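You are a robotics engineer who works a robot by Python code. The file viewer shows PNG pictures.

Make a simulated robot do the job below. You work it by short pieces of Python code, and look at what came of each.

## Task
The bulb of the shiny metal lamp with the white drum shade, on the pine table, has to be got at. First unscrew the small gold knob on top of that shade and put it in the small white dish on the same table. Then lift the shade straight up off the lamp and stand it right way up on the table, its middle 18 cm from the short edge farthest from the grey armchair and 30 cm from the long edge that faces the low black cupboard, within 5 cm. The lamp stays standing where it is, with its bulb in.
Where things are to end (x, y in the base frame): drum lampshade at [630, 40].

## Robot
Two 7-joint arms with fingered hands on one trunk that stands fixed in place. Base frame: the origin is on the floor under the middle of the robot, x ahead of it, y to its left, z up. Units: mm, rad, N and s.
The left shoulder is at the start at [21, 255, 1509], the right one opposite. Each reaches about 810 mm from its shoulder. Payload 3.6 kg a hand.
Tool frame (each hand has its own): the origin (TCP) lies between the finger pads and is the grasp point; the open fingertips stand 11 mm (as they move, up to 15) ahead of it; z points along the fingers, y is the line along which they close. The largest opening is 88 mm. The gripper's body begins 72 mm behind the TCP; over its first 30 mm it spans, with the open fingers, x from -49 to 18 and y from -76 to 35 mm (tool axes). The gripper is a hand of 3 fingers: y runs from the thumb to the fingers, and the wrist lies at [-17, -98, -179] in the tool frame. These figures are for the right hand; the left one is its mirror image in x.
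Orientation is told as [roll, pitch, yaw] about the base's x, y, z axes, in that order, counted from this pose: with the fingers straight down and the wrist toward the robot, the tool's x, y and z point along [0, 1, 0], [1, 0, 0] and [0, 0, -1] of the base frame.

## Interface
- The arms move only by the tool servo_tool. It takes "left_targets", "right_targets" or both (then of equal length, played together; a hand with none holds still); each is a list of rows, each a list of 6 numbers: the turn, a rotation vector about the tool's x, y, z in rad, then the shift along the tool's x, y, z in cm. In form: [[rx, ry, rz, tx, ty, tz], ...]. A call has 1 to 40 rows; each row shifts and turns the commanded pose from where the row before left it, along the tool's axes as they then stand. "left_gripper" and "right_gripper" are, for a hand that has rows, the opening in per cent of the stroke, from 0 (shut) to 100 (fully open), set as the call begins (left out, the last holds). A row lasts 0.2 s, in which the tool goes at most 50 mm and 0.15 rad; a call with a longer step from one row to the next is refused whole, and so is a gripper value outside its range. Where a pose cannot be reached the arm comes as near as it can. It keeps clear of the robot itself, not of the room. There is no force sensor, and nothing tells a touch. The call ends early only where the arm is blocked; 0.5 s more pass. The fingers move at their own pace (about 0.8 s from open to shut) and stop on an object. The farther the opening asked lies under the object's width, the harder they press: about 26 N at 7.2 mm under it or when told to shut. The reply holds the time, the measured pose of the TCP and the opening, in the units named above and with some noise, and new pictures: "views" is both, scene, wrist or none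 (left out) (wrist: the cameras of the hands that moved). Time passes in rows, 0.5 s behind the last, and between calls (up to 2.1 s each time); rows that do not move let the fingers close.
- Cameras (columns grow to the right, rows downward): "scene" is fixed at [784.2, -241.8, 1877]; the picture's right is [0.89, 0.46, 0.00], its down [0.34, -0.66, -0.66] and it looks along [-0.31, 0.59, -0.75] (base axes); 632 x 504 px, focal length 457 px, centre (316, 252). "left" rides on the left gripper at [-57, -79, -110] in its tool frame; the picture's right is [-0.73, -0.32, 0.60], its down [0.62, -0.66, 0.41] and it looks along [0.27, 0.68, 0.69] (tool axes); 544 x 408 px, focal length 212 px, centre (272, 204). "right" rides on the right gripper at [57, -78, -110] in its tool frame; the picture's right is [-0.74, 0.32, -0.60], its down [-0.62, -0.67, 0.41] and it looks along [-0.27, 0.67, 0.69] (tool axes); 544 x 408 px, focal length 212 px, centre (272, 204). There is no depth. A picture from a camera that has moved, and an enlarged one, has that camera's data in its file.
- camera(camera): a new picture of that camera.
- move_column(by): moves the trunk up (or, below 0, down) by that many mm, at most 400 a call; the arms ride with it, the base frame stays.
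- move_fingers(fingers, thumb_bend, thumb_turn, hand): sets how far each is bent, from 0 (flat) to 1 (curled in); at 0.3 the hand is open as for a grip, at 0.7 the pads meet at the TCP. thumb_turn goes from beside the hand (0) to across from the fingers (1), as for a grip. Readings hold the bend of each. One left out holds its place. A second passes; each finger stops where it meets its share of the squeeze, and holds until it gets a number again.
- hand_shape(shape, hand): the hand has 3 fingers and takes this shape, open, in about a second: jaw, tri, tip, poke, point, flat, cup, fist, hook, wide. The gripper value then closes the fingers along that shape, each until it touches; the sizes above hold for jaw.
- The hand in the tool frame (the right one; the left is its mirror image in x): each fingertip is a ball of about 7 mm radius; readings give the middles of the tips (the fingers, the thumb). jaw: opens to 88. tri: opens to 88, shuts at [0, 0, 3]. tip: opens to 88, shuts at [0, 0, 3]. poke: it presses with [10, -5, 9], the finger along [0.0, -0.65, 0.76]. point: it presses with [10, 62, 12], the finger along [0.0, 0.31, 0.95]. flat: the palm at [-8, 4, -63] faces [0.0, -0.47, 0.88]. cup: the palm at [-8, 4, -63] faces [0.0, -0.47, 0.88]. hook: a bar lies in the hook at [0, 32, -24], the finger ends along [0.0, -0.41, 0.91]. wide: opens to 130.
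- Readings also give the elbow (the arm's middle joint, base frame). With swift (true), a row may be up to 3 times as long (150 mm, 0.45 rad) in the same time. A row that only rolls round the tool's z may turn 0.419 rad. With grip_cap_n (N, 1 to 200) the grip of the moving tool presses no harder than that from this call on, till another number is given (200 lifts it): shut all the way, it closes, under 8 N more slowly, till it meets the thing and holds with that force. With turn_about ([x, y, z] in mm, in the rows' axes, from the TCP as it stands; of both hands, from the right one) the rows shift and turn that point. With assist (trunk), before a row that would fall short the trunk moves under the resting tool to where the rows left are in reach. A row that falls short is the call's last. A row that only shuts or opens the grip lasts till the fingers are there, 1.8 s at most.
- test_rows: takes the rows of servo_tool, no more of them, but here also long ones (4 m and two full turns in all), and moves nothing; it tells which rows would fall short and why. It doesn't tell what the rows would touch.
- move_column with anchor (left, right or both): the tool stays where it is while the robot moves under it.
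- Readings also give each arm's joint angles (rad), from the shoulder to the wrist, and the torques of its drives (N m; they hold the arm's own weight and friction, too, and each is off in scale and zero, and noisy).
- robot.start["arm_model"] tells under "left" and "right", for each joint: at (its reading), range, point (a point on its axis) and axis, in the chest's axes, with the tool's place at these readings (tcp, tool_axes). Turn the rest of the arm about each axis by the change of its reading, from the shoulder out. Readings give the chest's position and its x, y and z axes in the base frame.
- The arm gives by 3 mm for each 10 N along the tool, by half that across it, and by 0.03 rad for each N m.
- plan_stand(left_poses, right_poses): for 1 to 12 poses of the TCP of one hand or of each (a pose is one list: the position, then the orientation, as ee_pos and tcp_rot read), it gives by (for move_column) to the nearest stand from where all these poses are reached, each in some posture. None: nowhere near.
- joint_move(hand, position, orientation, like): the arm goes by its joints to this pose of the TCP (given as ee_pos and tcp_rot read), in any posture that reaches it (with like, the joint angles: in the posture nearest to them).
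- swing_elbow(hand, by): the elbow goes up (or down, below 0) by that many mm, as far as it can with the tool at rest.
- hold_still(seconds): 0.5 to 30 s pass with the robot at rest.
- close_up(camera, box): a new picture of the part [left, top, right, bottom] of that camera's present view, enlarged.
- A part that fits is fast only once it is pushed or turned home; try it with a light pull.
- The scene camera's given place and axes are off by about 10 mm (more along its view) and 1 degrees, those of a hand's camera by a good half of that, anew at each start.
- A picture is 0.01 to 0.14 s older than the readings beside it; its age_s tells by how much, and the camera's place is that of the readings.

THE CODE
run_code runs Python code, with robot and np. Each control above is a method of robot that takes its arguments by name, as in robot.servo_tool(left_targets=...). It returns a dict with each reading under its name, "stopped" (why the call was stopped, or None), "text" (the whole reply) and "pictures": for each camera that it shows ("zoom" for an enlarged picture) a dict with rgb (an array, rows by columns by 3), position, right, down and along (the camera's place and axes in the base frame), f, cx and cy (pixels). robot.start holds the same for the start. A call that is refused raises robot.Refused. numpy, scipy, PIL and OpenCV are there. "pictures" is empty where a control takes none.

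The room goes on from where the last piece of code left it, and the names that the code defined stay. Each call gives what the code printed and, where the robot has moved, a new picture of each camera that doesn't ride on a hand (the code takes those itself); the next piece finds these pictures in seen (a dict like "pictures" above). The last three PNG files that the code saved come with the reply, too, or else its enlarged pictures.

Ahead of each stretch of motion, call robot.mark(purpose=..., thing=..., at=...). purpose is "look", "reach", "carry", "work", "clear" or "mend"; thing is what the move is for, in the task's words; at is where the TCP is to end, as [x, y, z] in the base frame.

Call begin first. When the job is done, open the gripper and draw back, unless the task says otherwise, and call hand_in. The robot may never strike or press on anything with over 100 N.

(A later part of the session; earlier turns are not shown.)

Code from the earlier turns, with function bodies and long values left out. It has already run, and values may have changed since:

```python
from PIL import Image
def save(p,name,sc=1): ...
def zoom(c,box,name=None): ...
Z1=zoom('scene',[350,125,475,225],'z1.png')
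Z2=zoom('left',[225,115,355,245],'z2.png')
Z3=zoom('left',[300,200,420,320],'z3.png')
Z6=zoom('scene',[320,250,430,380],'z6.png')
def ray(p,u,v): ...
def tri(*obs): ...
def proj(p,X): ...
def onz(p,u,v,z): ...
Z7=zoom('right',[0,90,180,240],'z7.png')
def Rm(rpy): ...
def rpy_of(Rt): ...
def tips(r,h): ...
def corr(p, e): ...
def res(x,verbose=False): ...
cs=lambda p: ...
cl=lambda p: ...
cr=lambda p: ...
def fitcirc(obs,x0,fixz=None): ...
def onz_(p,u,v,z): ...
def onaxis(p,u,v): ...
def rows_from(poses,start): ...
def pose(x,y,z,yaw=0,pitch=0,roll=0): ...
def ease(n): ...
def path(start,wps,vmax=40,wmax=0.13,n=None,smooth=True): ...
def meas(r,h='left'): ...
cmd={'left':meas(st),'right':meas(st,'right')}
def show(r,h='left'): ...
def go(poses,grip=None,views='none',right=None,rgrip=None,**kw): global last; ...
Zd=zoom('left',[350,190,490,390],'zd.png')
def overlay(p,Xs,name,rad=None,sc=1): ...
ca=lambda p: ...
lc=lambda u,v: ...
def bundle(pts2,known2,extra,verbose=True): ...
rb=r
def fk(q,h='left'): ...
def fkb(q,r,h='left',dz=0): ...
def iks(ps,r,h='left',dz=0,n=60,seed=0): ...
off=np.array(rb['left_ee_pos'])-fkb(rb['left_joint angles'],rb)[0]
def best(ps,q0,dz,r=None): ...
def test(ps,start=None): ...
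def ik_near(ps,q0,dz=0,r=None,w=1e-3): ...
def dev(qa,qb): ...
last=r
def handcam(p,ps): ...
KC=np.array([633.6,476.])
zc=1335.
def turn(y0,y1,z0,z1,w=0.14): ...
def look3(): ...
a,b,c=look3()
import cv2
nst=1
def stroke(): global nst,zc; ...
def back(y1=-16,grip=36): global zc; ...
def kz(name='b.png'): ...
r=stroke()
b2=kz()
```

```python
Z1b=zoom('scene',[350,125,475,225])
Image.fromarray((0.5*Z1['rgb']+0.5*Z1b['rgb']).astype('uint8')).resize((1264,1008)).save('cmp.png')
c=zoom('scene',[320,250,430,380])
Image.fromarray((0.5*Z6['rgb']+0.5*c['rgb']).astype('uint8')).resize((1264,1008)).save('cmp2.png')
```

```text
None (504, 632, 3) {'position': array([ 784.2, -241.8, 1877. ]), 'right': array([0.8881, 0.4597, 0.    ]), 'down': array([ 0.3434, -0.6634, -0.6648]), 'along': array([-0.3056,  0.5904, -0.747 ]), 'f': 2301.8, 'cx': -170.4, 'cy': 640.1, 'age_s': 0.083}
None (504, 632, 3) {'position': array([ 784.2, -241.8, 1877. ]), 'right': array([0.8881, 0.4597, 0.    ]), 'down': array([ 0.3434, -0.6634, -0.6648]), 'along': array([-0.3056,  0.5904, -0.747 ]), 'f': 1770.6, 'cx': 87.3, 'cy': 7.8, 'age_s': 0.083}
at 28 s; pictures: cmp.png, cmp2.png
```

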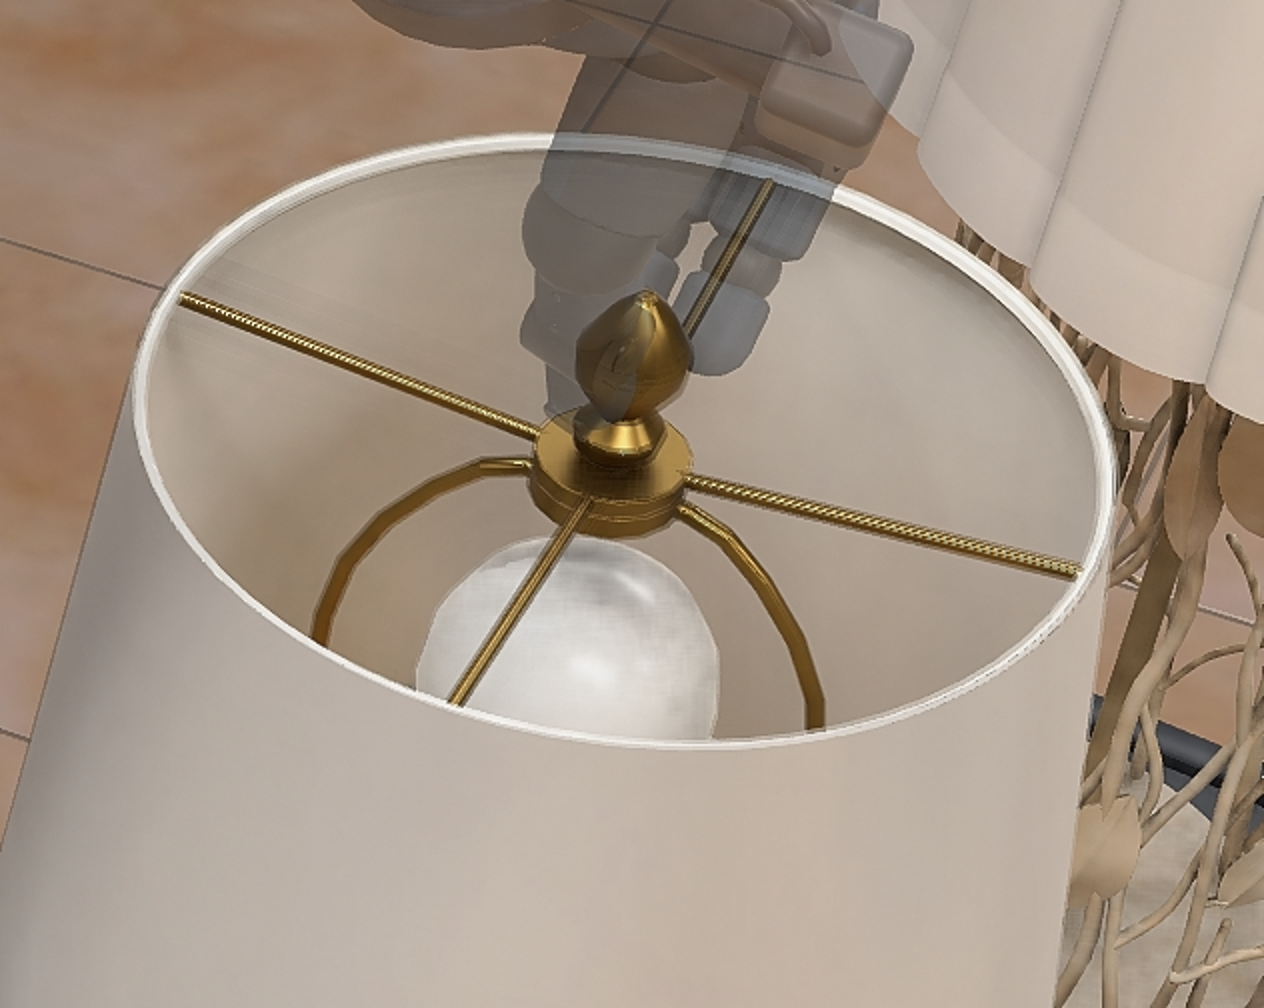

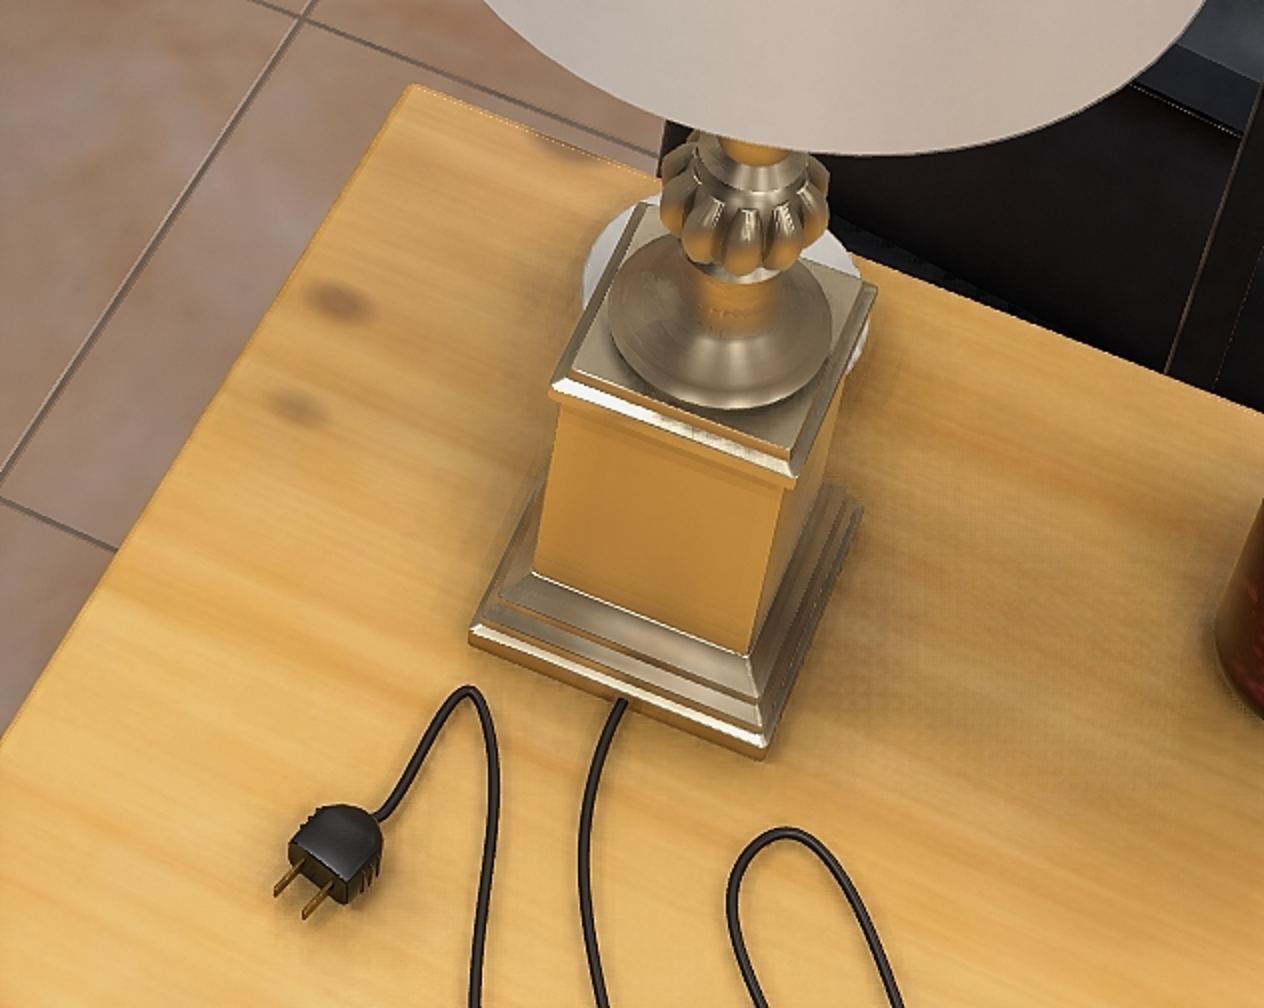

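```python
def match(ref,img,box):
    x0,y0,x1,y1=box;g=lambda p:cv2.cvtColor(p['rgb'],cv2.COLOR_RGB2GRAY).astype('float32')
    m=cv2.matchTemplate(g(img),g(ref)[y0:y1,x0:x1],cv2.TM_CCOEFF_NORMED);_,s,_,(x,y)=cv2.minMaxLoc(m)
    return np.array([x-x0,y-y0]),round(s,2)
def rise(b):
    k,s1=match(b2,b,(262,275,350,358));h,s2=match(b2,b,(150,395,400,478))
    print('stroke',nst,'knob',k,s1,'hub',h,s2,'rise mm vs stroke 2',round(-(k[1]-h[1])/6.4,2));return -(k[1]-h[1])/6.4
back();r=stroke();b=kz();rise(b)
```

```text
t 31.0 stop None pos [634.1, 475.0, 1336.0] rpy [ -0.3  -0.2 -16.3] w 31.3 tips [[-9.9, 22.9, 4.6], [10.4, 22.7, 3.7], [0.0, -24.7, 1.4]]
  q [1.257, 0.663, -0.499, 0.714, 1.03, -1.306, -0.51] tau [13.12, 4.1, 2.98, 3.27, 0.44, 0.2, 0.18] elbow [270.1, 437.2, 1454.2] chest [5.8, 1.5, 1506.3]
t 35.2 stop None pos [633.8, 476.0, 1337.2] rpy [ 0.1  0.3 79.9] w 11.0 tips [[-10.1, 11.7, 3.4], [9.4, 12.1, 3.9], [-0.6, -16.4, 2.4]]
  q [1.353, 0.426, -0.684, 0.646, 0.155, -1.688, 1.286] tau [17.23, 4.12, 2.45, 4.41, -1.03, 0.13, 0.21] elbow [311.2, 365.9, 1463.9] chest [7.0, 0.8, 1505.9]
stroke 3 knob [ 5 -3] 0.99 hub [ 5 -2] 0.98 rise mm vs stroke 2 0.16
at 35 s; pictures: scene, b.png
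```

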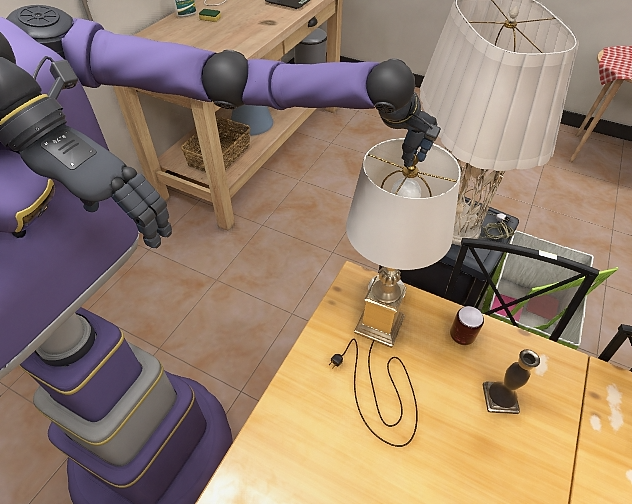

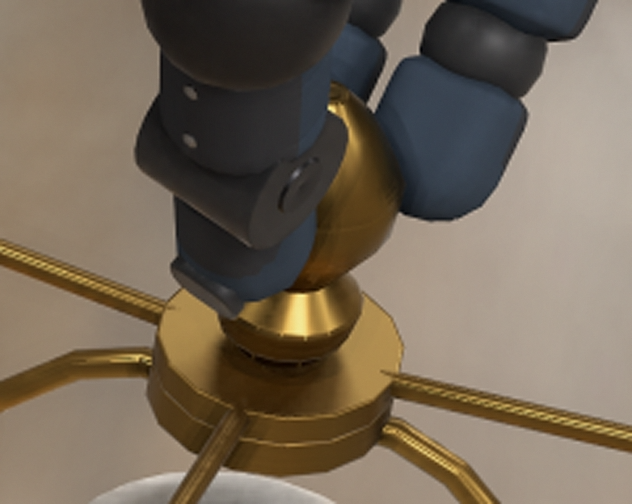

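```python
def back(y1=-16,grip=36):
    global zc
    zc+=0.2
    p0=pose(*KC,zc,80)
    return go([p0]+path(p0,[pose(*KC,zc,y1)],wmax=0.2),grip=grip)
def match(ref,img,box):
    x0,y0,x1,y1=box;g=lambda p:cv2.cvtColor(p['rgb'],cv2.COLOR_RGB2GRAY).astype('float32')
    m=cv2.matchTemplate(g(img),g(ref)[y0:y1,x0:x1],cv2.TM_CCOEFF_NORMED);_,s,_,(x,y)=cv2.minMaxLoc(m)
    sub=lambda a,b,c:0.5*(a-c)/(a-2*b+c)
    return np.array([x-x0+sub(*m[y,x-1:x+2]),y-y0+sub(*m[y-1:y+2,x])]).round(1),round(s,2)
def rise(b):
    k,s1=match(b2,b,(262,275,350,358));h,s2=match(b2,b,(150,395,400,478))
    d=-(k[1]-h[1])/6.4
    print('STROKE',nst,'knob',k,s1,'hub',h,s2,'rise mm vs stroke 2',round(d,2));return d,min(s1,s2),np.abs(h).max()
prev=rise(b)[0]
def cycles(n):
    global prev,b
    for i in range(n):
        back();r=stroke();b=kz('b%d.png'%(i%3));d,s,h=rise(b);inc=d-prev;prev=d
        if inc>0.55 or inc<0.05 or s<0.85 or h>16 or r['stopped']: print('HALT',inc);break
cycles(3)
```

```text
STROKE 3 knob [ 4.6 -3.1] 0.99 hub [ 4.5 -1.7] 0.98 rise mm vs stroke 2 0.22
t 37.9 stop None pos [634.0, 476.0, 1337.4] rpy [  0.   -0.2 -16. ] w 32.5 tips [[-9.9, 23.5, 3.9], [9.6, 23.5, 4.5], [-0.4, -25.1, 1.6]]
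  q [1.25, 0.67, -0.506, 0.731, 1.031, -1.304, -0.494] tau [12.5, 3.86, 2.68, 3.56, 0.32, 0.23, 0.22] elbow [268.4, 437.2, 1452.8] chest [4.8, 1.6, 1507.4]
t 42.1 stop None pos [634.1, 476.1, 1339.3] rpy [ 0.3  0.  80.2] w 10.3 tips [[-10.2, 11.7, 3.4], [10.5, 11.9, 2.5], [-0.6, -15.3, 1.4]]
  q [1.361, 0.419, -0.696, 0.632, 0.155, -1.684, 1.293] tau [17.41, 3.9, 1.93, 3.67, -1.16, 0.04, 0.25] elbow [312.2, 364.3, 1469.8] chest [6.1, 1.4, 1506.9]
STROKE 4 knob [ 4.7 -2.7] 0.99 hub [4.5 0.4] 0.98 rise mm vs stroke 2 0.48
t 44.7 stop None pos [634.0, 475.0, 1338.1] rpy [ -0.3  -0.3 -16.3] w 31.7 tips [[-10.4, 24.5, 3.2], [9.4, 24.0, 3.4], [0.1, -23.5, 2.3]]
  q [1.26, 0.675, -0.527, 0.73, 1.054, -1.302, -0.494] tau [13.26, 3.86, 2.53, 3.03, 0.31, 0.22, 0.24] elbow [269.4, 436.2, 1453.4] chest [5.3, 1.9, 1504.8]
t 49.0 stop None pos [633.7, 474.7, 1343.6] rpy [-0.1  0.  79.7] w 9.0 tips [[-10.1, 10.5, 2.9], [9.5, 9.5, 3.7], [0.1, -13.0, 0.6]]
  q [1.365, 0.426, -0.709, 0.639, 0.171, -1.682, 1.293] tau [13.25, 2.84, 1.75, 1.9, -0.24, -0.38, 0.1] elbow [313.0, 366.0, 1469.7] chest [5.1, 0.8, 1507.5]
STROKE 5 knob [ 8.8 -3.6] 0.98 hub [9.  1.3] 0.96 rise mm vs stroke 2 0.77
t 51.7 stop None pos [633.4, 474.6, 1338.2] rpy [ -0.2  -0.2 -16. ] w 33.2 tips [[-10.0, 23.0, 2.3], [10.2, 23.3, 3.0], [0.2, -23.7, 2.2]]
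  q [1.265, 0.679, -0.539, 0.728, 1.058, -1.299, -0.487] tau [12.33, 4.93, 2.65, 3.54, 0.31, 0.33, 0.24] elbow [269.1, 437.3, 1448.8] chest [6.1, 2.0, 1504.3]
t 56.1 stop None pos [632.6, 474.4, 1341.2] rpy [ 0.2  0.2 79.7] w 14.2 tips [[-10.7, 12.8, 2.4], [10.4, 13.6, 3.6], [0.0, -15.8, 1.6]]
  q [1.361, 0.429, -0.712, 0.646, 0.178, -1.688, 1.293] tau [13.09, 3.28, 1.99, 3.0, -0.23, -0.18, 0.07] elbow [309.7, 365.3, 1470.6] chest [5.6, 0.5, 1507.2]
STROKE 6 knob [11.3 -8.4] 0.97 hub [12.   2.3] 0.98 rise mm vs stroke 2 1.67
HALT 0.90625006
at 56 s; pictures: scene, b0.png, b1.png, b2.png
```

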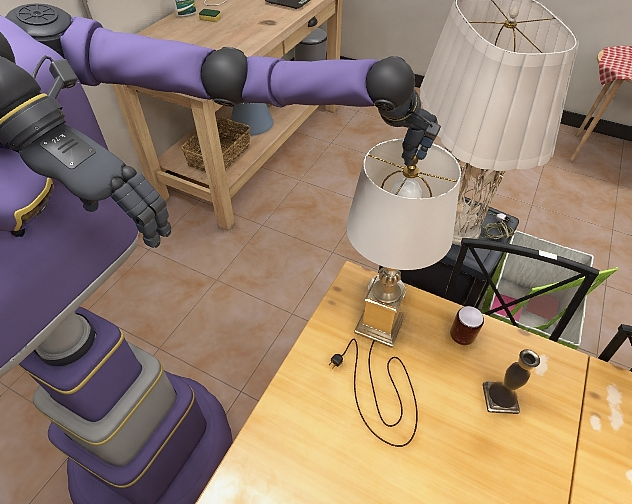

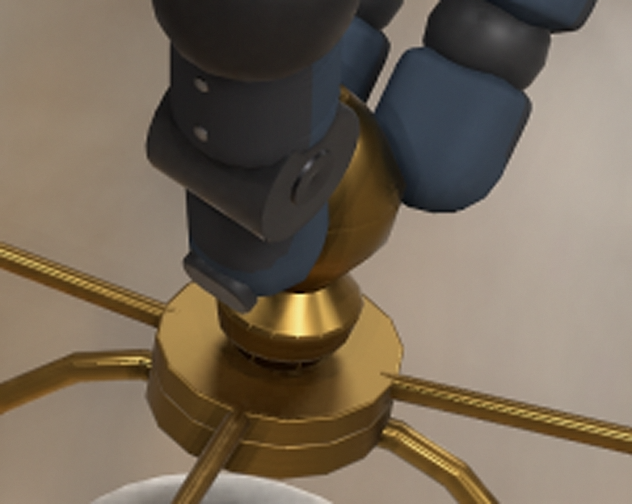

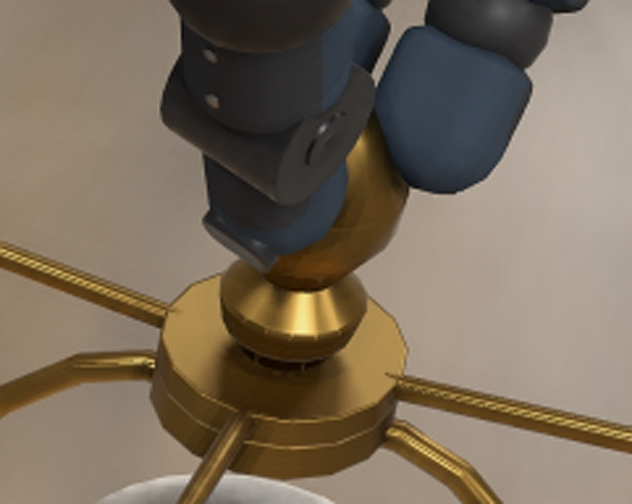

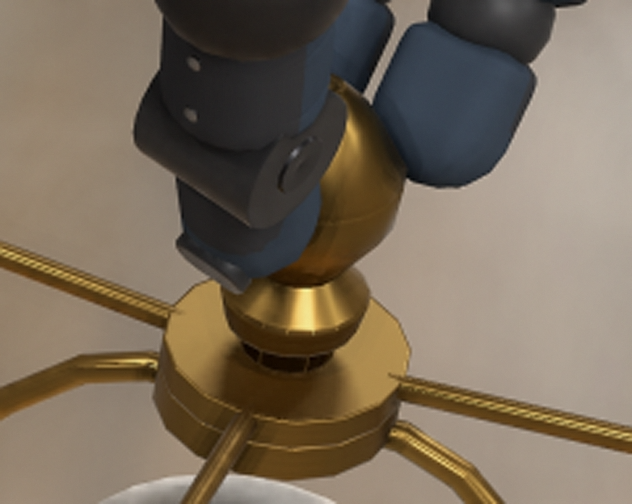

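```python
a0=robot.close_up(camera='left',box=[230,215,310,295])['pictures']['zoom'];save(a0,'a0.png')
robot.mark(purpose='carry',thing='small gold knob',at=[610,590,790])
p=cmd['left'];print(p[0])
r=go(path(p,[(p[0]+[0,0,4],p[1])],vmax=3))
b=kz('b.png');rise(b)
a1=robot.close_up(camera='left',box=[230,215,310,295])['pictures']['zoom'];save(a1,'a1.png')
```

```text
[ 632.7   475.6  1337.95]
t 56.9 stop None pos [633.2, 476.1, 1343.4] rpy [ 0.1  0.2 79.6] w 13.2 tips [[-9.7, 12.1, 2.7], [9.4, 11.7, 2.3], [-0.7, -13.7, 2.0]]
  q [1.365, 0.429, -0.712, 0.644, 0.178, -1.689, 1.286] tau [14.83, 3.33, 2.01, 2.93, -0.34, 0.08, 0.19] elbow [311.7, 369.6, 1468.4] chest [5.4, 0.4, 1507.2]
STROKE 6 knob [ 12.4 -10.2] 0.96 hub [12.3  2.3] 0.97 rise mm vs stroke 2 1.95
at 57 s; pictures: scene, a0.png, b.png, a1.png
```

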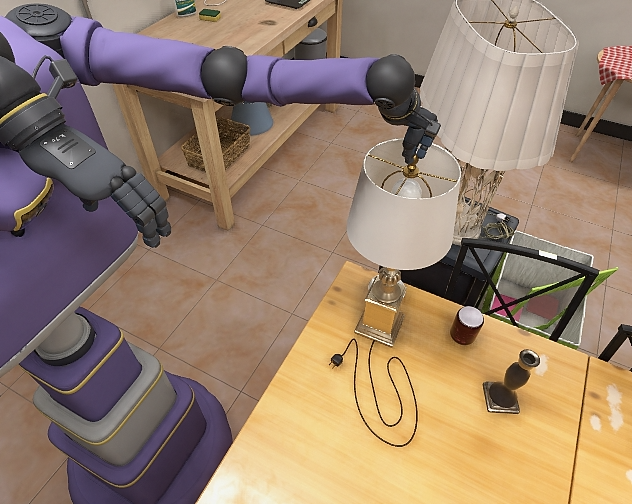

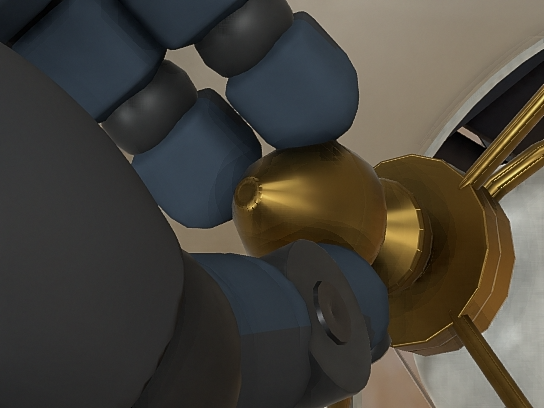

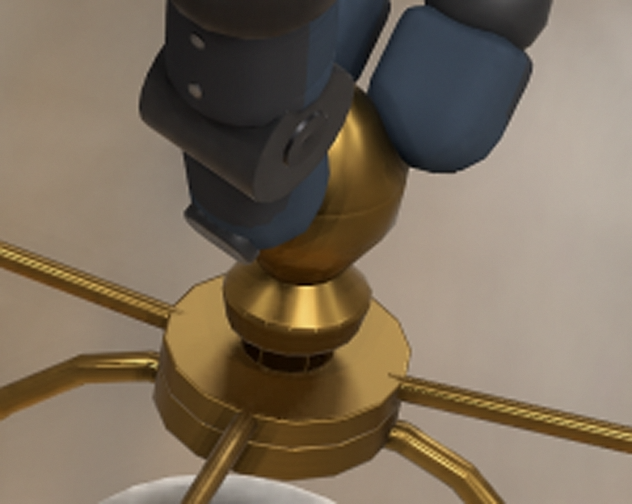

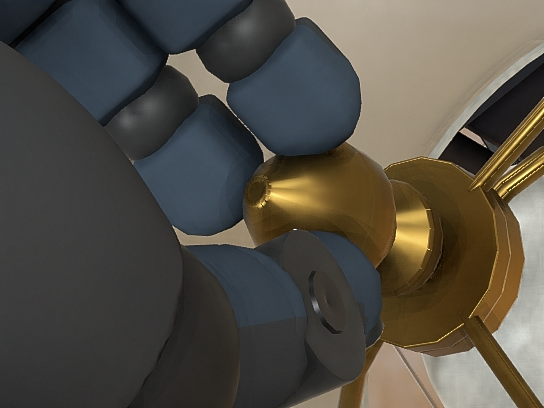

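```python
robot.mark(purpose='mend',thing='small gold knob: grip lower',at=[634,476,1334])
p=cmd['left']
tgt=pose(633.0,475.8,1333.5,80)
r=go([p]+path(p,[tgt],vmax=4),grip=30)
b=kz('b.png');rise(b)
a1=robot.close_up(camera='left',box=[230,215,310,295])['pictures']['zoom'];save(a1,'a1.png')
```

```text
t 59.1 stop None pos [634.2, 475.6, 1335.2] rpy [ 0.   0.2 79.6] w 27.0 tips [[-9.5, 20.1, 3.5], [9.1, 19.4, 3.0], [-0.4, -21.0, 1.8]]
  q [1.356, 0.426, -0.71, 0.632, 0.175, -1.67, 1.293] tau [13.92, 3.0, 2.04, 2.78, -0.36, 0.09, 0.2] elbow [309.8, 363.8, 1467.5] chest [5.4, 0.5, 1507.2]
STROKE 6 knob [11.9 -5.4] 0.98 hub [12.3  2.3] 0.97 rise mm vs stroke 2 1.2
at 59 s; pictures: scene, b.png, a1.png
```

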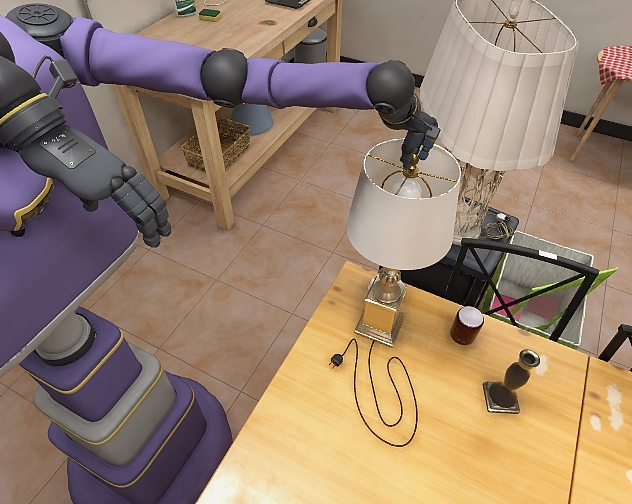

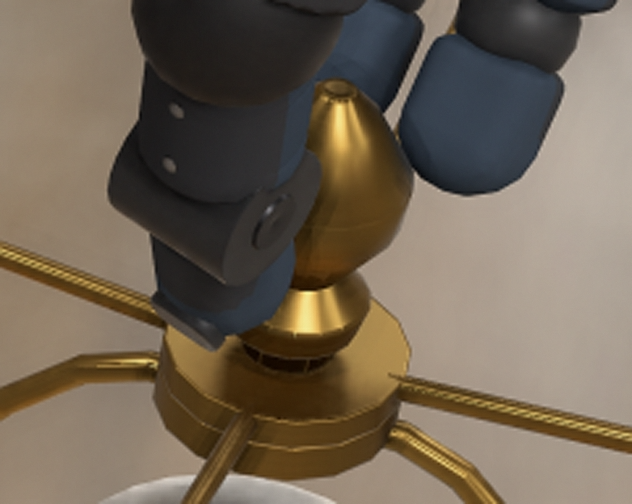

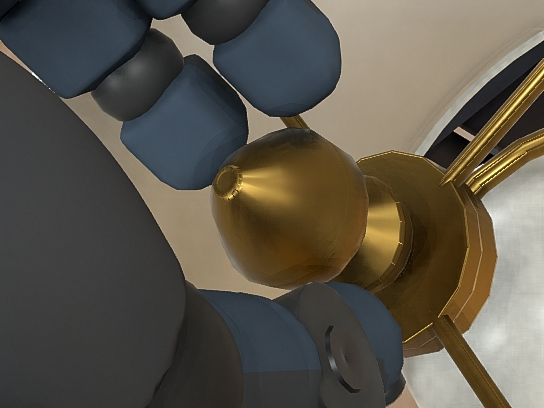

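```python
ph=meas(last)
X,e=tri((handcam(a1,ph),229,182),(cs(b),336,90));print(X,e,ph[1].T@(X-ph[0]))
robot.mark(purpose='carry',thing='small gold knob',at=[610,590,790])
p=pose(633.3,475.8,1332.3,80)
r=go([p,p],grip=0)
a0=robot.close_up(camera='left',box=[230,215,310,295])['pictures']['zoom'];save(a0,'a0.png')
r=go(path(p,[pose(633.3,475.8,1340,80)],vmax=4))
b=kz('b.png')
a1=robot.close_up(camera='left',box=[230,215,310,295])['pictures']['zoom'];save(a1,'a1.png')
```

```text
[ 635.9  472.3 1350.5] [0.3, 0.3] [ -2.26861361  -2.99943981 -15.28812458]
t 60.0 stop None pos [634.7, 476.3, 1334.8] rpy [ 0.   0.1 79.6] w 15.9 tips [[-10.0, 12.5, 4.6], [10.4, 13.2, 3.6], [0.5, -20.9, 2.2]]
  q [1.354, 0.426, -0.71, 0.63, 0.175, -1.669, 1.295] tau [14.55, 2.54, 1.76, 2.64, -0.06, 0.01, 0.13] elbow [309.8, 363.8, 1467.5] chest [5.4, 0.7, 1507.3]
t 61.2 stop None pos [633.7, 475.4, 1343.0] rpy [ 0.2  0.2 80.1] w 11.9 tips [[-10.0, 11.8, 3.2], [9.4, 12.6, 3.2], [-0.8, -16.5, 2.0]]
  q [1.372, 0.421, -0.71, 0.621, 0.171, -1.682, 1.292] tau [14.84, 2.35, 1.84, 3.02, -0.35, 0.05, 0.15] elbow [313.3, 362.7, 1471.1] chest [5.5, 0.5, 1507.3]
at 61 s; pictures: scene, a0.png, b.png, a1.png
```

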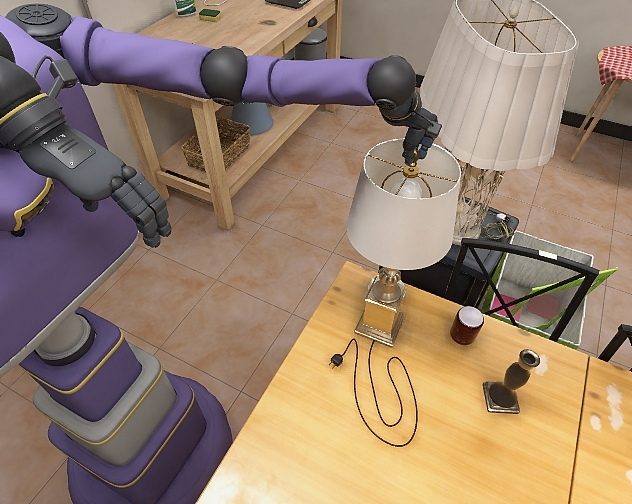

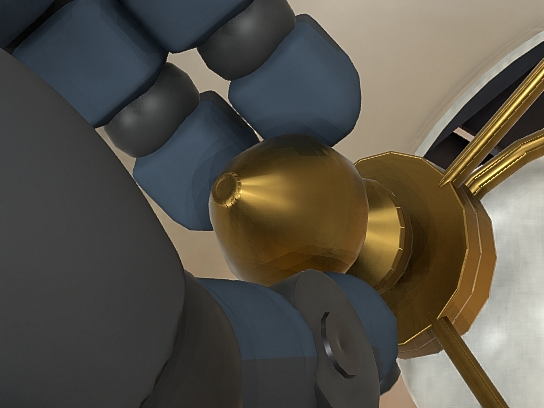

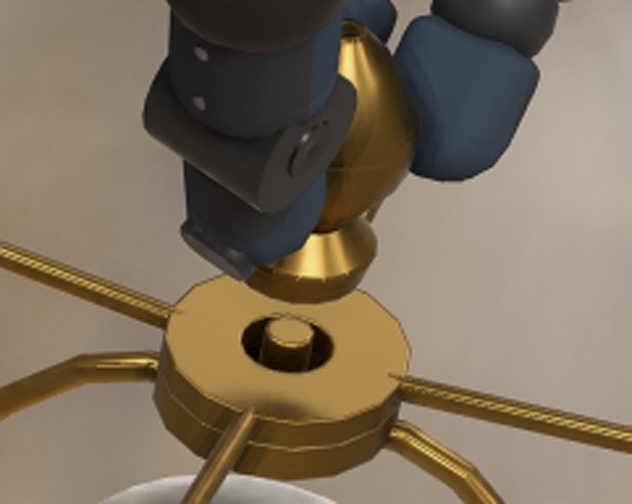

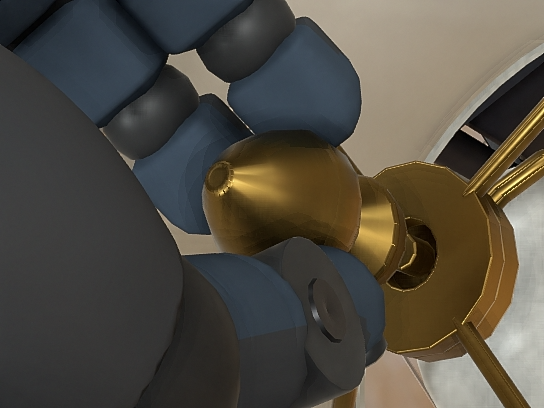

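```python
top=[(cs(Z1),u,v) for u,v in [(67,200),(100,128),(180,82),(280,66),(400,85),(500,140),(559,240),(530,310),(450,360),(350,374),(230,356),(120,295)]]+[(cl(Z2),u,v) for u,v in [(245,36),(290,52),(305,100),(285,170),(245,219),(200,48)]]+[(ca(Zd),u,v) for u,v in [(325,90),(350,200),(335,295),(280,370)]]
print('top',fitcirc(top,[630,480,1310,90]))
bot=[(cs(Z6),u,v) for u,v in [(244,2),(300,43),(370,70),(440,78),(520,62),(600,3)]]+[(cl(Z2),u,v) for u,v in [(444,235),(425,302),(375,362),(300,390),(260,388)]]+[(cr(Z7),u,v) for u,v in [(2,52),(60,64),(130,67),(200,58),(250,30)]]+[(ca(Zd),u,v) for u,v in [(415,255),(400,335),(200,50),(120,360),(65,300)]]
print('bot',fitcirc(bot,[630,480,1100,110]))
dish=[(cl(Z3),u,v) for u,v in [(123,207),(135,174),(168,157),(200,172),(214,205),(200,238),(168,253),(137,238)]]+[(cs(Z6),u,v) for u,v in [(291,140),(300,118),(312,106),(425,127),(432,142),(432,172)]]+[(cr(Z7),u,v) for u,v in [(2,111),(25,116),(2,196),(30,192)]]+[(ca(Zd),u,v) for u,v in [(182,315),(200,360),(237,377),(279,335),(245,281),(195,279)]]
print('dish',fitcirc(dish,[630,600,780,50]))
dishin=[(cl(Z3),u,v) for u,v in [(146,208),(172,180),(199,207),(172,235)]]+[(ca(Zd),u,v) for u,v in [(203,318),(222,346),(243,351),(215,298)]]
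print('dishin',fitcirc(dishin,[630,600,757,30]))
ps=path(cmd['left'],[pose(628,480,1368,76),pose(560,560,1372,48,-5),pose(490,610,1330,22,-12),pose(480,610,1290,15,-15)],vmax=40,wmax=0.13)
print(len(ps),test(ps))
for p in ps: print(p[0].round(),np.rad2deg(rpy_of(p[1])).round(),np.hypot(*(p[0][:2]-[635,476])).round())
q=np.array(last['left_joint angles'])
for p in ps: q,e=ik_near(p,q)
print(q.round(2),e)
for p in path(pose(480,610,890,15,-15),[pose(570,595,850,15,-15),pose(610,590,788,15,-15)]):
    q,e=ik_near(p,q,dz=-400);print(p[0].round(),q.round(2),round(e,4),fkb(q,rb,dz=-400)[2][[3,5]].round().tolist())
```

```text
top (array([ 634.3,  476.4, 1317.5,   91.9]), array([-0.4, -1.4, -1.2,  0.4,  0.8, -0.3,  0.2, -0.6,  0. , -0.5, -0.5,
       -1.2, -0.2,  0.3,  1. ,  2.3, -0.3,  0.9, -0.5,  0.1,  1. ,  0.2]))
bot (array([ 634.7,  477.9, 1145.5,  115. ]), array([-0.4, -1.2, -0.7, -0.4, -1.5, -0.3, -0.7, -1.7, -0.4, -1.6,  0.6,
        1.2,  2.3,  1.3,  1.7,  1.1, -0.2, -0.1, -0.4, -1.8,  3.2]))
dish (array([612.9, 590.1, 780.1,  54.8]), array([ 0.2,  0.4,  1.1, -1. ,  0.4, -1. , -1. , -2.7,  0.1,  0.2,  0.6,
        0.2, -0.6, -1.2, -1.8, -0.3,  0.8,  0.9,  0.4,  4.8, -0.1, -0.7,
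       -0. ,  0.6]))
dishin (array([612.3, 589.7, 767.9,  31.4]), array([ 0.6,  0.6,  1.3,  0. ,  1.8, -0.4, -1.2, -2.6]))
11 every row is in reach
[ 631.  477. 1357.] [ 0.  0. 78.] 4.0
[ 623.  485. 1369.] [-0. -1. 73.] 15.0
[ 607.  504. 1371.] [-0. -2. 66.] 39.0
[ 588.  529. 1372.] [-0. -3. 58.] 70.0
[ 568.  552. 1372.] [-0. -4. 51.] 101.0
[ 549.  570. 1371.] [-0. -6. 44.] 127.0
[ 528.  588. 1363.] [-0. -8. 37.] 154.0
[ 508.  603. 1350.] [ -0. -10.  30.] 179.0
[ 492.  610. 1333.] [ -0. -12.  23.] 196.0
[ 483.  610. 1306.] [ -0. -14.  17.] 203.0
[ 480.  610. 1290.] [ -0. -15.  15.] 205.0
[ 0.35  1.54 -0.55  1.58  1.08 -0.53  0.58] 1.6664613123749498e-07
[495. 607. 887.] [ 0.42  1.45 -0.53  1.53  1.07 -0.6   0.51] 0.0 [[65.0, 562.0, 1076.0], [351.0, 585.0, 1037.0]]
[528. 602. 876.] [ 0.56  1.29 -0.56  1.41  1.01 -0.68  0.41] 0.0 [[96.0, 549.0, 1039.0], [384.0, 580.0, 1026.0]]
[561. 596. 857.] [ 0.67  1.14 -0.59  1.26  0.96 -0.7   0.32] 0.0 [[131.0, 531.0, 1014.0], [417.0, 574.0, 1007.0]]
[587. 593. 832.] [ 0.75  1.02 -0.63  1.09  0.95 -0.66  0.23] 0.0 [[160.0, 511.0, 998.0], [442.0, 571.0, 982.0]]
[604. 591. 802.] [ 0.8   0.91 -0.65  0.92  0.96 -0.59  0.13] 0.0 [[183.0, 491.0, 986.0], [460.0, 569.0, 952.0]]
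[610. 590. 788.] [ 0.82  0.87 -0.66  0.84  0.98 -0.56  0.08] 0.0 [[193.0, 481.0, 982.0], [466.0, 568.0, 938.0]]
at 61 s; pictures: scene
```

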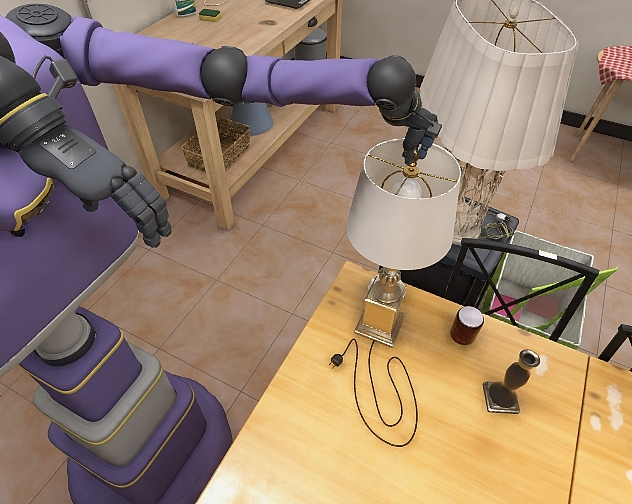

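```python
robot.mark(purpose='carry',thing='small gold knob to the small white dish',at=[610,590,788])
ps=path(cmd['left'],[pose(630,481,1368,77),pose(578,570,1372,48,-5),pose(528,635,1335,22,-12),pose(520,640,1290,15,-15)],vmax=40,wmax=0.13)
t=test(ps);print(t)
for p in ps: print(p[0].round(),np.hypot(*(p[0][:2]-[635,476])).round())
assert t.startswith('every')
r=go(ps)
a1=robot.close_up(camera='left',box=[230,215,310,295])['pictures']['zoom'];save(a1,'a1.png')
```

```text
every row is in reach
[ 632.  478. 1356.] 3.0
[ 627.  486. 1369.] 12.0
[ 617.  503. 1370.] 32.0
[ 604.  526. 1371.] 59.0
[ 591.  550. 1372.] 86.0
[ 577.  571. 1372.] 111.0
[ 564.  590. 1369.] 135.0
[ 550.  610. 1361.] 158.0
[ 537.  626. 1349.] 179.0
[ 527.  635. 1334.] 192.0
[ 522.  639. 1305.] 199.0
[ 520.  640. 1290.] 200.0
t 64.1 stop None pos [521.4, 639.1, 1292.6] rpy [ -0.3 -15.   14.9] w 11.9 tips [[-10.0, 11.8, 3.2], [9.4, 12.6, 3.2], [0.1, -14.8, 2.0]]
  q [0.525, 1.271, -0.396, 1.304, 1.145, -0.738, 0.176] tau [5.89, 14.06, 6.16, 1.05, 0.04, 0.6, 0.22] elbow [96.5, 549.5, 1430.9] chest [4.9, 2.8, 1504.3]
at 64 s; pictures: scene, a1.png
```

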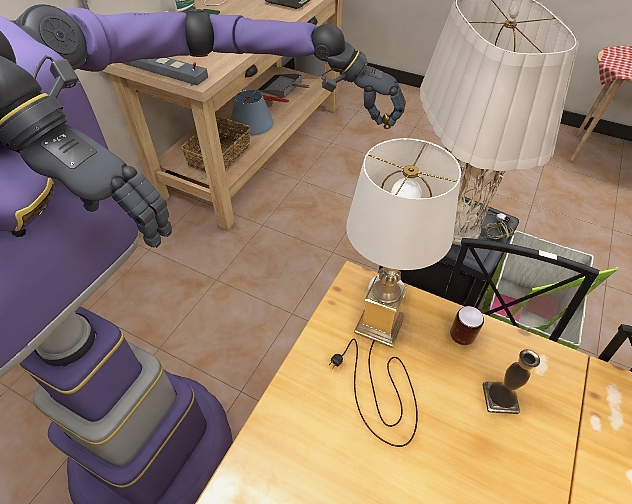

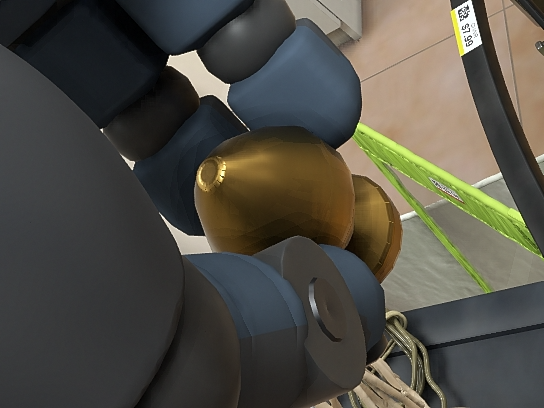

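```python
r=robot.move_column(by=-400);last=r;show(r);show(r,'right');print(r['chest axes'],r['trunk travel left (down, up)'])
print(robot.test_rows(left_targets=[[0]*6])['text']);print(tips(r,'left').round(1))
Lb=robot.camera(camera='left')['pictures']['left'];save(Lb,'lb.png',2)
a1=robot.close_up(camera='left',box=[230,215,310,295])['pictures']['zoom'];save(a1,'a1.png')
```

```text
t 69.5 stop None pos [519.1, 640.2, 893.0] rpy [  0.1 -14.8  15. ] w 11.6 tips [[-10.0, 11.8, 3.2], [9.4, 12.6, 3.2], [0.1, -14.8, 2.0]]
  q [0.166, 1.758, -0.408, 1.553, 1.318, -0.295, 0.546] tau [3.63, 15.57, 6.24, -2.32, 0.09, 0.36, 0.16] elbow [115.6, 562.9, 1154.3] chest [70.4, 2.0, 1109.0]
t 69.5 stop None pos [412.6, 12.3, 1083.1] rpy [-0.1  0.   0. ] w 87.8 tips [[9.8, 51.0, 3.1], [-9.9, 50.8, 2.9], [0.5, -50.1, 0.5]]
  q [2.084, 0.185, -1.323, 2.016, -1.773, 1.866, -1.379] tau [10.67, 1.92, 7.13, -1.35, -0.73, -0.08, 0.06] elbow [378.5, -284.6, 1216.2] chest [70.4, 2.0, 1109.0]
[[0.9844, -0.0002, -0.1761], [0.0, 1.0, -0.0015], [0.1761, 0.0015, 0.9844]] [-249.0, 508.0]
every row is in reach
left fingertips at the last pose, as now bent (base frame): [[535.0, 634.0, 893.0], [530.0, 653.0, 893.0], [507.0, 637.0, 887.0]]
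[[533.5 633.7 892.9]
 [529.2 652.6 893.1]
 [505.7 636.7 887.3]]
at 70 s; pictures: scene, lb.png, a1.png
```

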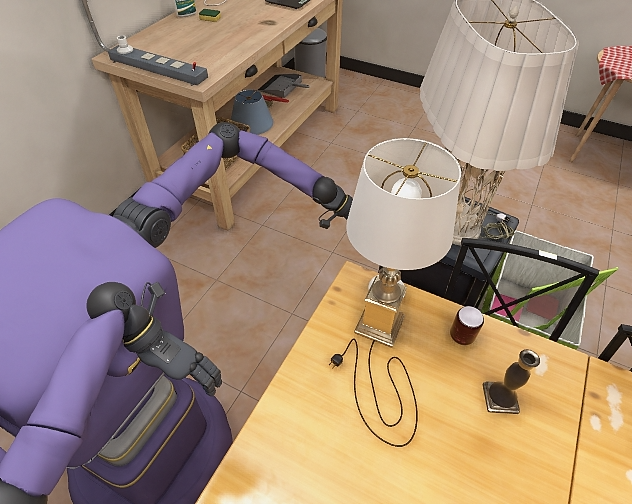

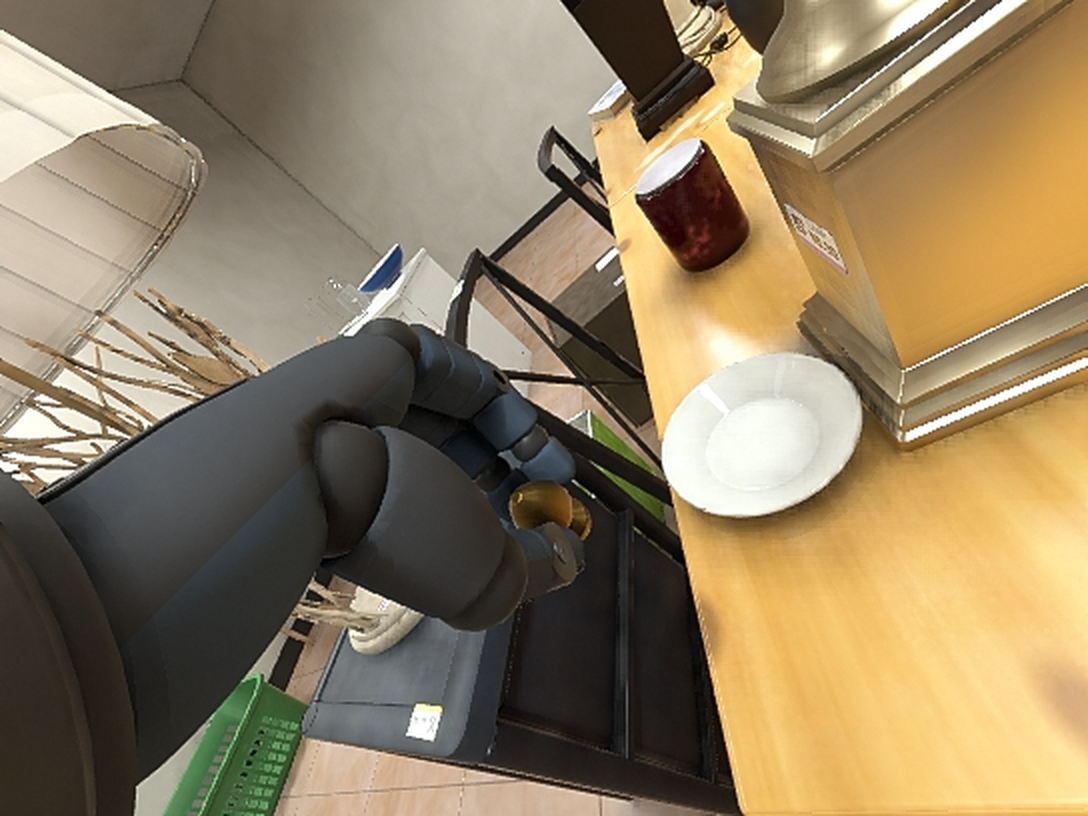

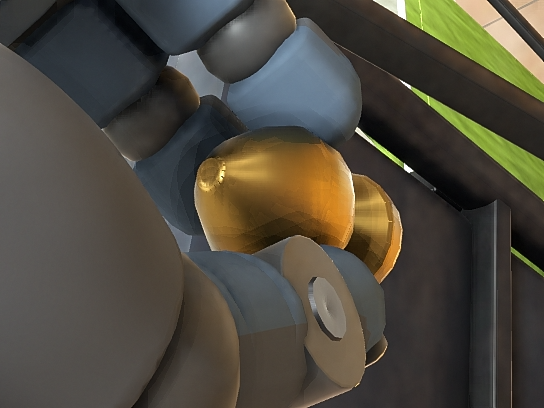

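```python
re_=last
Zi=zoom('left',[315,160,455,270],'zi.png')
hb=handcam(Lb,meas(re_))
d2=dish+[(hb,u/2,v/2) for u,v in [(662,455),(680,400),(725,366),(785,351),(840,372),(862,415),(845,465),(800,502),(745,517),(690,503)]]
print('dish',fitcirc(d2,[630,600,780,50]))
di2=dishin+[(hb,u/2,v/2) for u,v in [(706,455),(725,415),(775,399),(820,430),(800,470),(752,489)]]
print('dishin',fitcirc(di2,[630,600,760,30]))
print('C',tri((hb,903/2,448/2),(cl(Z3),229,204)),onz(hb,903/2,448/2,760))
ps=path(cmd['left'],[pose(585,600,850,6,-7),pose(611,590,812,0,-3),pose(612,590,788,0,-3)],vmax=35)
print(test(ps))
```

```text
zi.png (408, 544, 3) {'position': array([434.3, 557.8, 981. ]), 'right': array([ 0.0407, -0.7486, -0.6617]), 'down': array([-0.6811,  0.4639, -0.5666]), 'along': array([ 0.7311,  0.4738, -0.491 ]), 'f': 787.9, 'cx': -147.1, 'cy': 163.2, 'age_s': 0.051}
dish (array([612.7, 588.9, 781.3,  55.1]), array([ 0.6,  0.1,  0.1, -2.3, -0.5, -1.3, -0.6, -2. , -0.7, -0.5,  0.1,
        0.4, -0.3, -1. , -1.9, -0.6,  0.2,  0.1,  0.9,  5.4,  0.2, -1.8,
       -1.3,  0.3, -2.4,  0.5,  0.4,  1.9,  0.8,  1.9,  2.1,  1.6,  0.7,
       -1.2]))
dishin (array([612.2, 588.6, 766.2,  31.9]), array([ 1.8,  0.1, -0.8, -0.3,  2.5,  0.4, -1.2, -3.1, -1.5, -0.2, -0.2,
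        2.4,  0.6, -0.7]))
C (array([579.2, 531.3, 762. ]), [2.1, 2.1]) [578.5 529.8 760. ]
left hand would fall short: row 10, 11, 12, 13, 14, 15, 16, 17 (row 10: the arm is stretched; short by 17.0 mm and 0.0 rad; the last pose is in reach with the trunk moved by -200.0 mm; with assist the robot looks for a place from which the rows are in reach)
at 70 s; pictures: scene, zi.png
```

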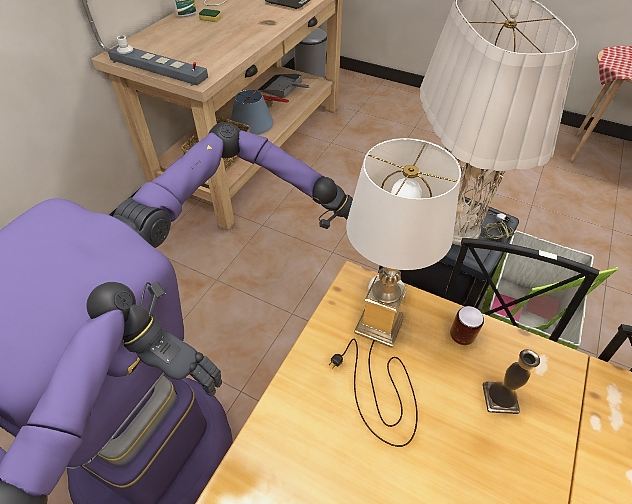

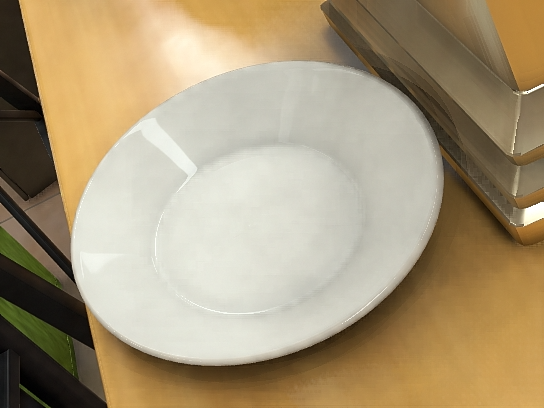

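```python
r=robot.swing_elbow(hand='left',by=-140);last=r;show(r);print([l for l in r['text'].split('\n') if not l.startswith(('left_','right_'))])
print(robot.test_rows(left_targets=[[0]*6])['text']);print(tips(r,'left').round(1))
print(test(ps))
```

```text
t 73.2 stop None pos [520.7, 640.1, 893.0] rpy [  0.1 -15.   14.9] w 11.6 tips [[-10.0, 11.8, 3.2], [9.4, 12.6, 3.2], [0.1, -14.8, 2.0]]
  q [1.08, 1.689, -1.082, 1.602, 1.325, -0.489, 0.394] tau [3.02, 10.17, 6.48, -1.58, 0.08, 0.46, 0.19] elbow [95.9, 565.2, 1097.0] chest [81.1, 0.9, 1082.9]
['time_s: 73.2', 'left hand out of reach, approached as far as the arm can: row 1', 'trunk travel left (down, up): [-249.0, 508.0]', 'chest position: [81.1, 0.9, 1082.9]', 'chest axes: [[0.9796, -0.0003, -0.2008], [0.0, 1.0, -0.0016], [0.2008, 0.0016, 0.9796]]']
every row is in reach
left fingertips at the last pose, as now bent (base frame): [[535.0, 634.0, 893.0], [530.0, 653.0, 893.0], [507.0, 637.0, 887.0]]
[[535.1 633.6 892.9]
 [530.8 652.5 893.2]
 [507.4 636.7 887.2]]
left hand would fall short: row 11, 12, 13, 14, 15, 16, 17 (row 11: the arm is stretched; short by 21.0 mm and 0.017 rad; the last pose is in reach with the trunk moved by -200.0 mm; with assist the robot looks for a place from which the rows are in reach)
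at 73 s; pictures: scene
```

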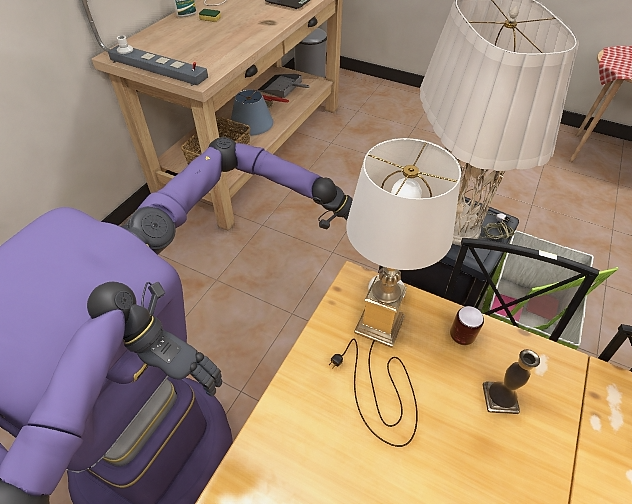

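```python
rf=last
q=np.array(rf['left_joint angles'])
print(fkb(q,rf)[0]+off, fkb(q,rf)[2].round())
for p in ps[::2]:
    q,e=ik_near(p,q,r=rf);P=fkb(q,rf)[2];print(p[0].round(),q.round(2),round(e,4),np.linalg.norm(P[5]-P[1]).round())
for yaw,pit in [(0,-8),(8,-8),(5,-12),(10,-10),(10,-15),(15,-15),(10,-20),(15,-25)]:
    ps=path(cmd['left'],[pose(585,600,850,(15+yaw)/2,(pit-15)/2),pose(609,590,812,yaw,pit),pose(610,589,786,yaw,pit)],vmax=35)
    print(yaw,pit,test(ps)[:200])
```

```text
[522.55949138 638.19481582 893.17677294] [[  98.  185. 1080.]
 [  98.  253. 1080.]
 [  89.  346. 1087.]
 [  98.  566. 1098.]
 [ 186.  602. 1081.]
 [ 378.  616. 1042.]
 [ 420.  627. 1009.]]
[ 520.  640. 1277.] [ 0.02  2.32  0.18  0.8   2.38 -1.13 -0.23] 0.0 575.0
[ 522.  639. 1208.] [ 0.17  2.22  0.04  1.1   2.28 -0.96 -0.15] 0.0 542.0
[ 527.  635. 1136.] [ 0.23  2.14 -0.09  1.29  2.2  -0.82 -0.09] 0.0 514.0
[ 535.  629. 1069.] [ 0.22  2.07 -0.17  1.4   2.14 -0.68 -0.06] 0.0 496.0
[ 546.  622. 1004.] [ 0.11  2.02 -0.18  1.45  2.09 -0.55 -0.04] 0.0 488.0
[559. 614. 942.] [-0.1   1.98 -0.1   1.45  2.07 -0.44 -0.05] 0.0 489.0
[575. 605. 882.] [-0.41  1.97  0.08  1.39  2.12 -0.33 -0.1 ] 0.0 499.0
[604. 592. 826.] [-0.88  2.02  0.46  1.18  2.35 -0.36 -0.38] 0.0 531.0
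[612. 590. 788.] [-1.12  2.05  0.64  1.06  2.47 -0.38 -0.55] 0.0 547.0
0 -8 left hand would fall short: row 11, 12, 13, 14, 15, 16, 17 (row 11: the arm is stretched; short by 18.0 mm and 0.0 rad; the last pose is in reach with the trunk moved by -200.0 mm; with assist the rob
8 -8 left hand would fall short: row 11, 12, 13, 14, 15, 16, 17 (row 11: the arm is stretched; short by 11.0 mm and 0.0 rad; the last pose is in reach with the trunk moved by -200.0 mm; with assist the rob
5 -12 left hand would fall short: row 11, 12, 13, 14, 15, 16, 17 (row 11: the arm is stretched; short by 14.0 mm and 0.0 rad; the last pose is in reach with the trunk moved by -200.0 mm; with assist the rob
10 -10 left hand would fall short: row 11, 12, 13, 14, 15, 16, 17 (row 11: the arm is stretched; short by 10.0 mm and 0.0 rad; the last pose is in reach with the trunk moved by -200.0 mm; with assist the rob
10 -15 left hand would fall short: row 11, 12, 13, 14, 15, 16, 17 (row 11: the arm is stretched; short by 10.0 mm and 0.0 rad; the last pose is in reach with the trunk moved by -200.0 mm; with assist the rob
15 -15 left hand would fall short: row 11, 12, 13, 14, 15, 16, 17 (row 11: the arm is stretched; short by 6.0 mm and 0.0 rad; the last pose is in reach with the trunk moved by -200.0 mm; with assist the robo
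10 -20 left hand would fall short: row 11, 12, 13, 14, 15, 16, 17 (row 11: the arm is stretched; short by 9.0 mm and 0.0 rad; the last pose is in reach with the trunk moved by -200.0 mm; with assist the robo
15 -25 left hand would fall short: row 11, 12, 13, 14, 15, 16, 17 (row 11: the arm is stretched; short by 6.0 mm and 0.0 rad; the last pose is in reach with the trunk moved by -200.0 mm; with assist the robo
at 73 s; pictures: scene
```

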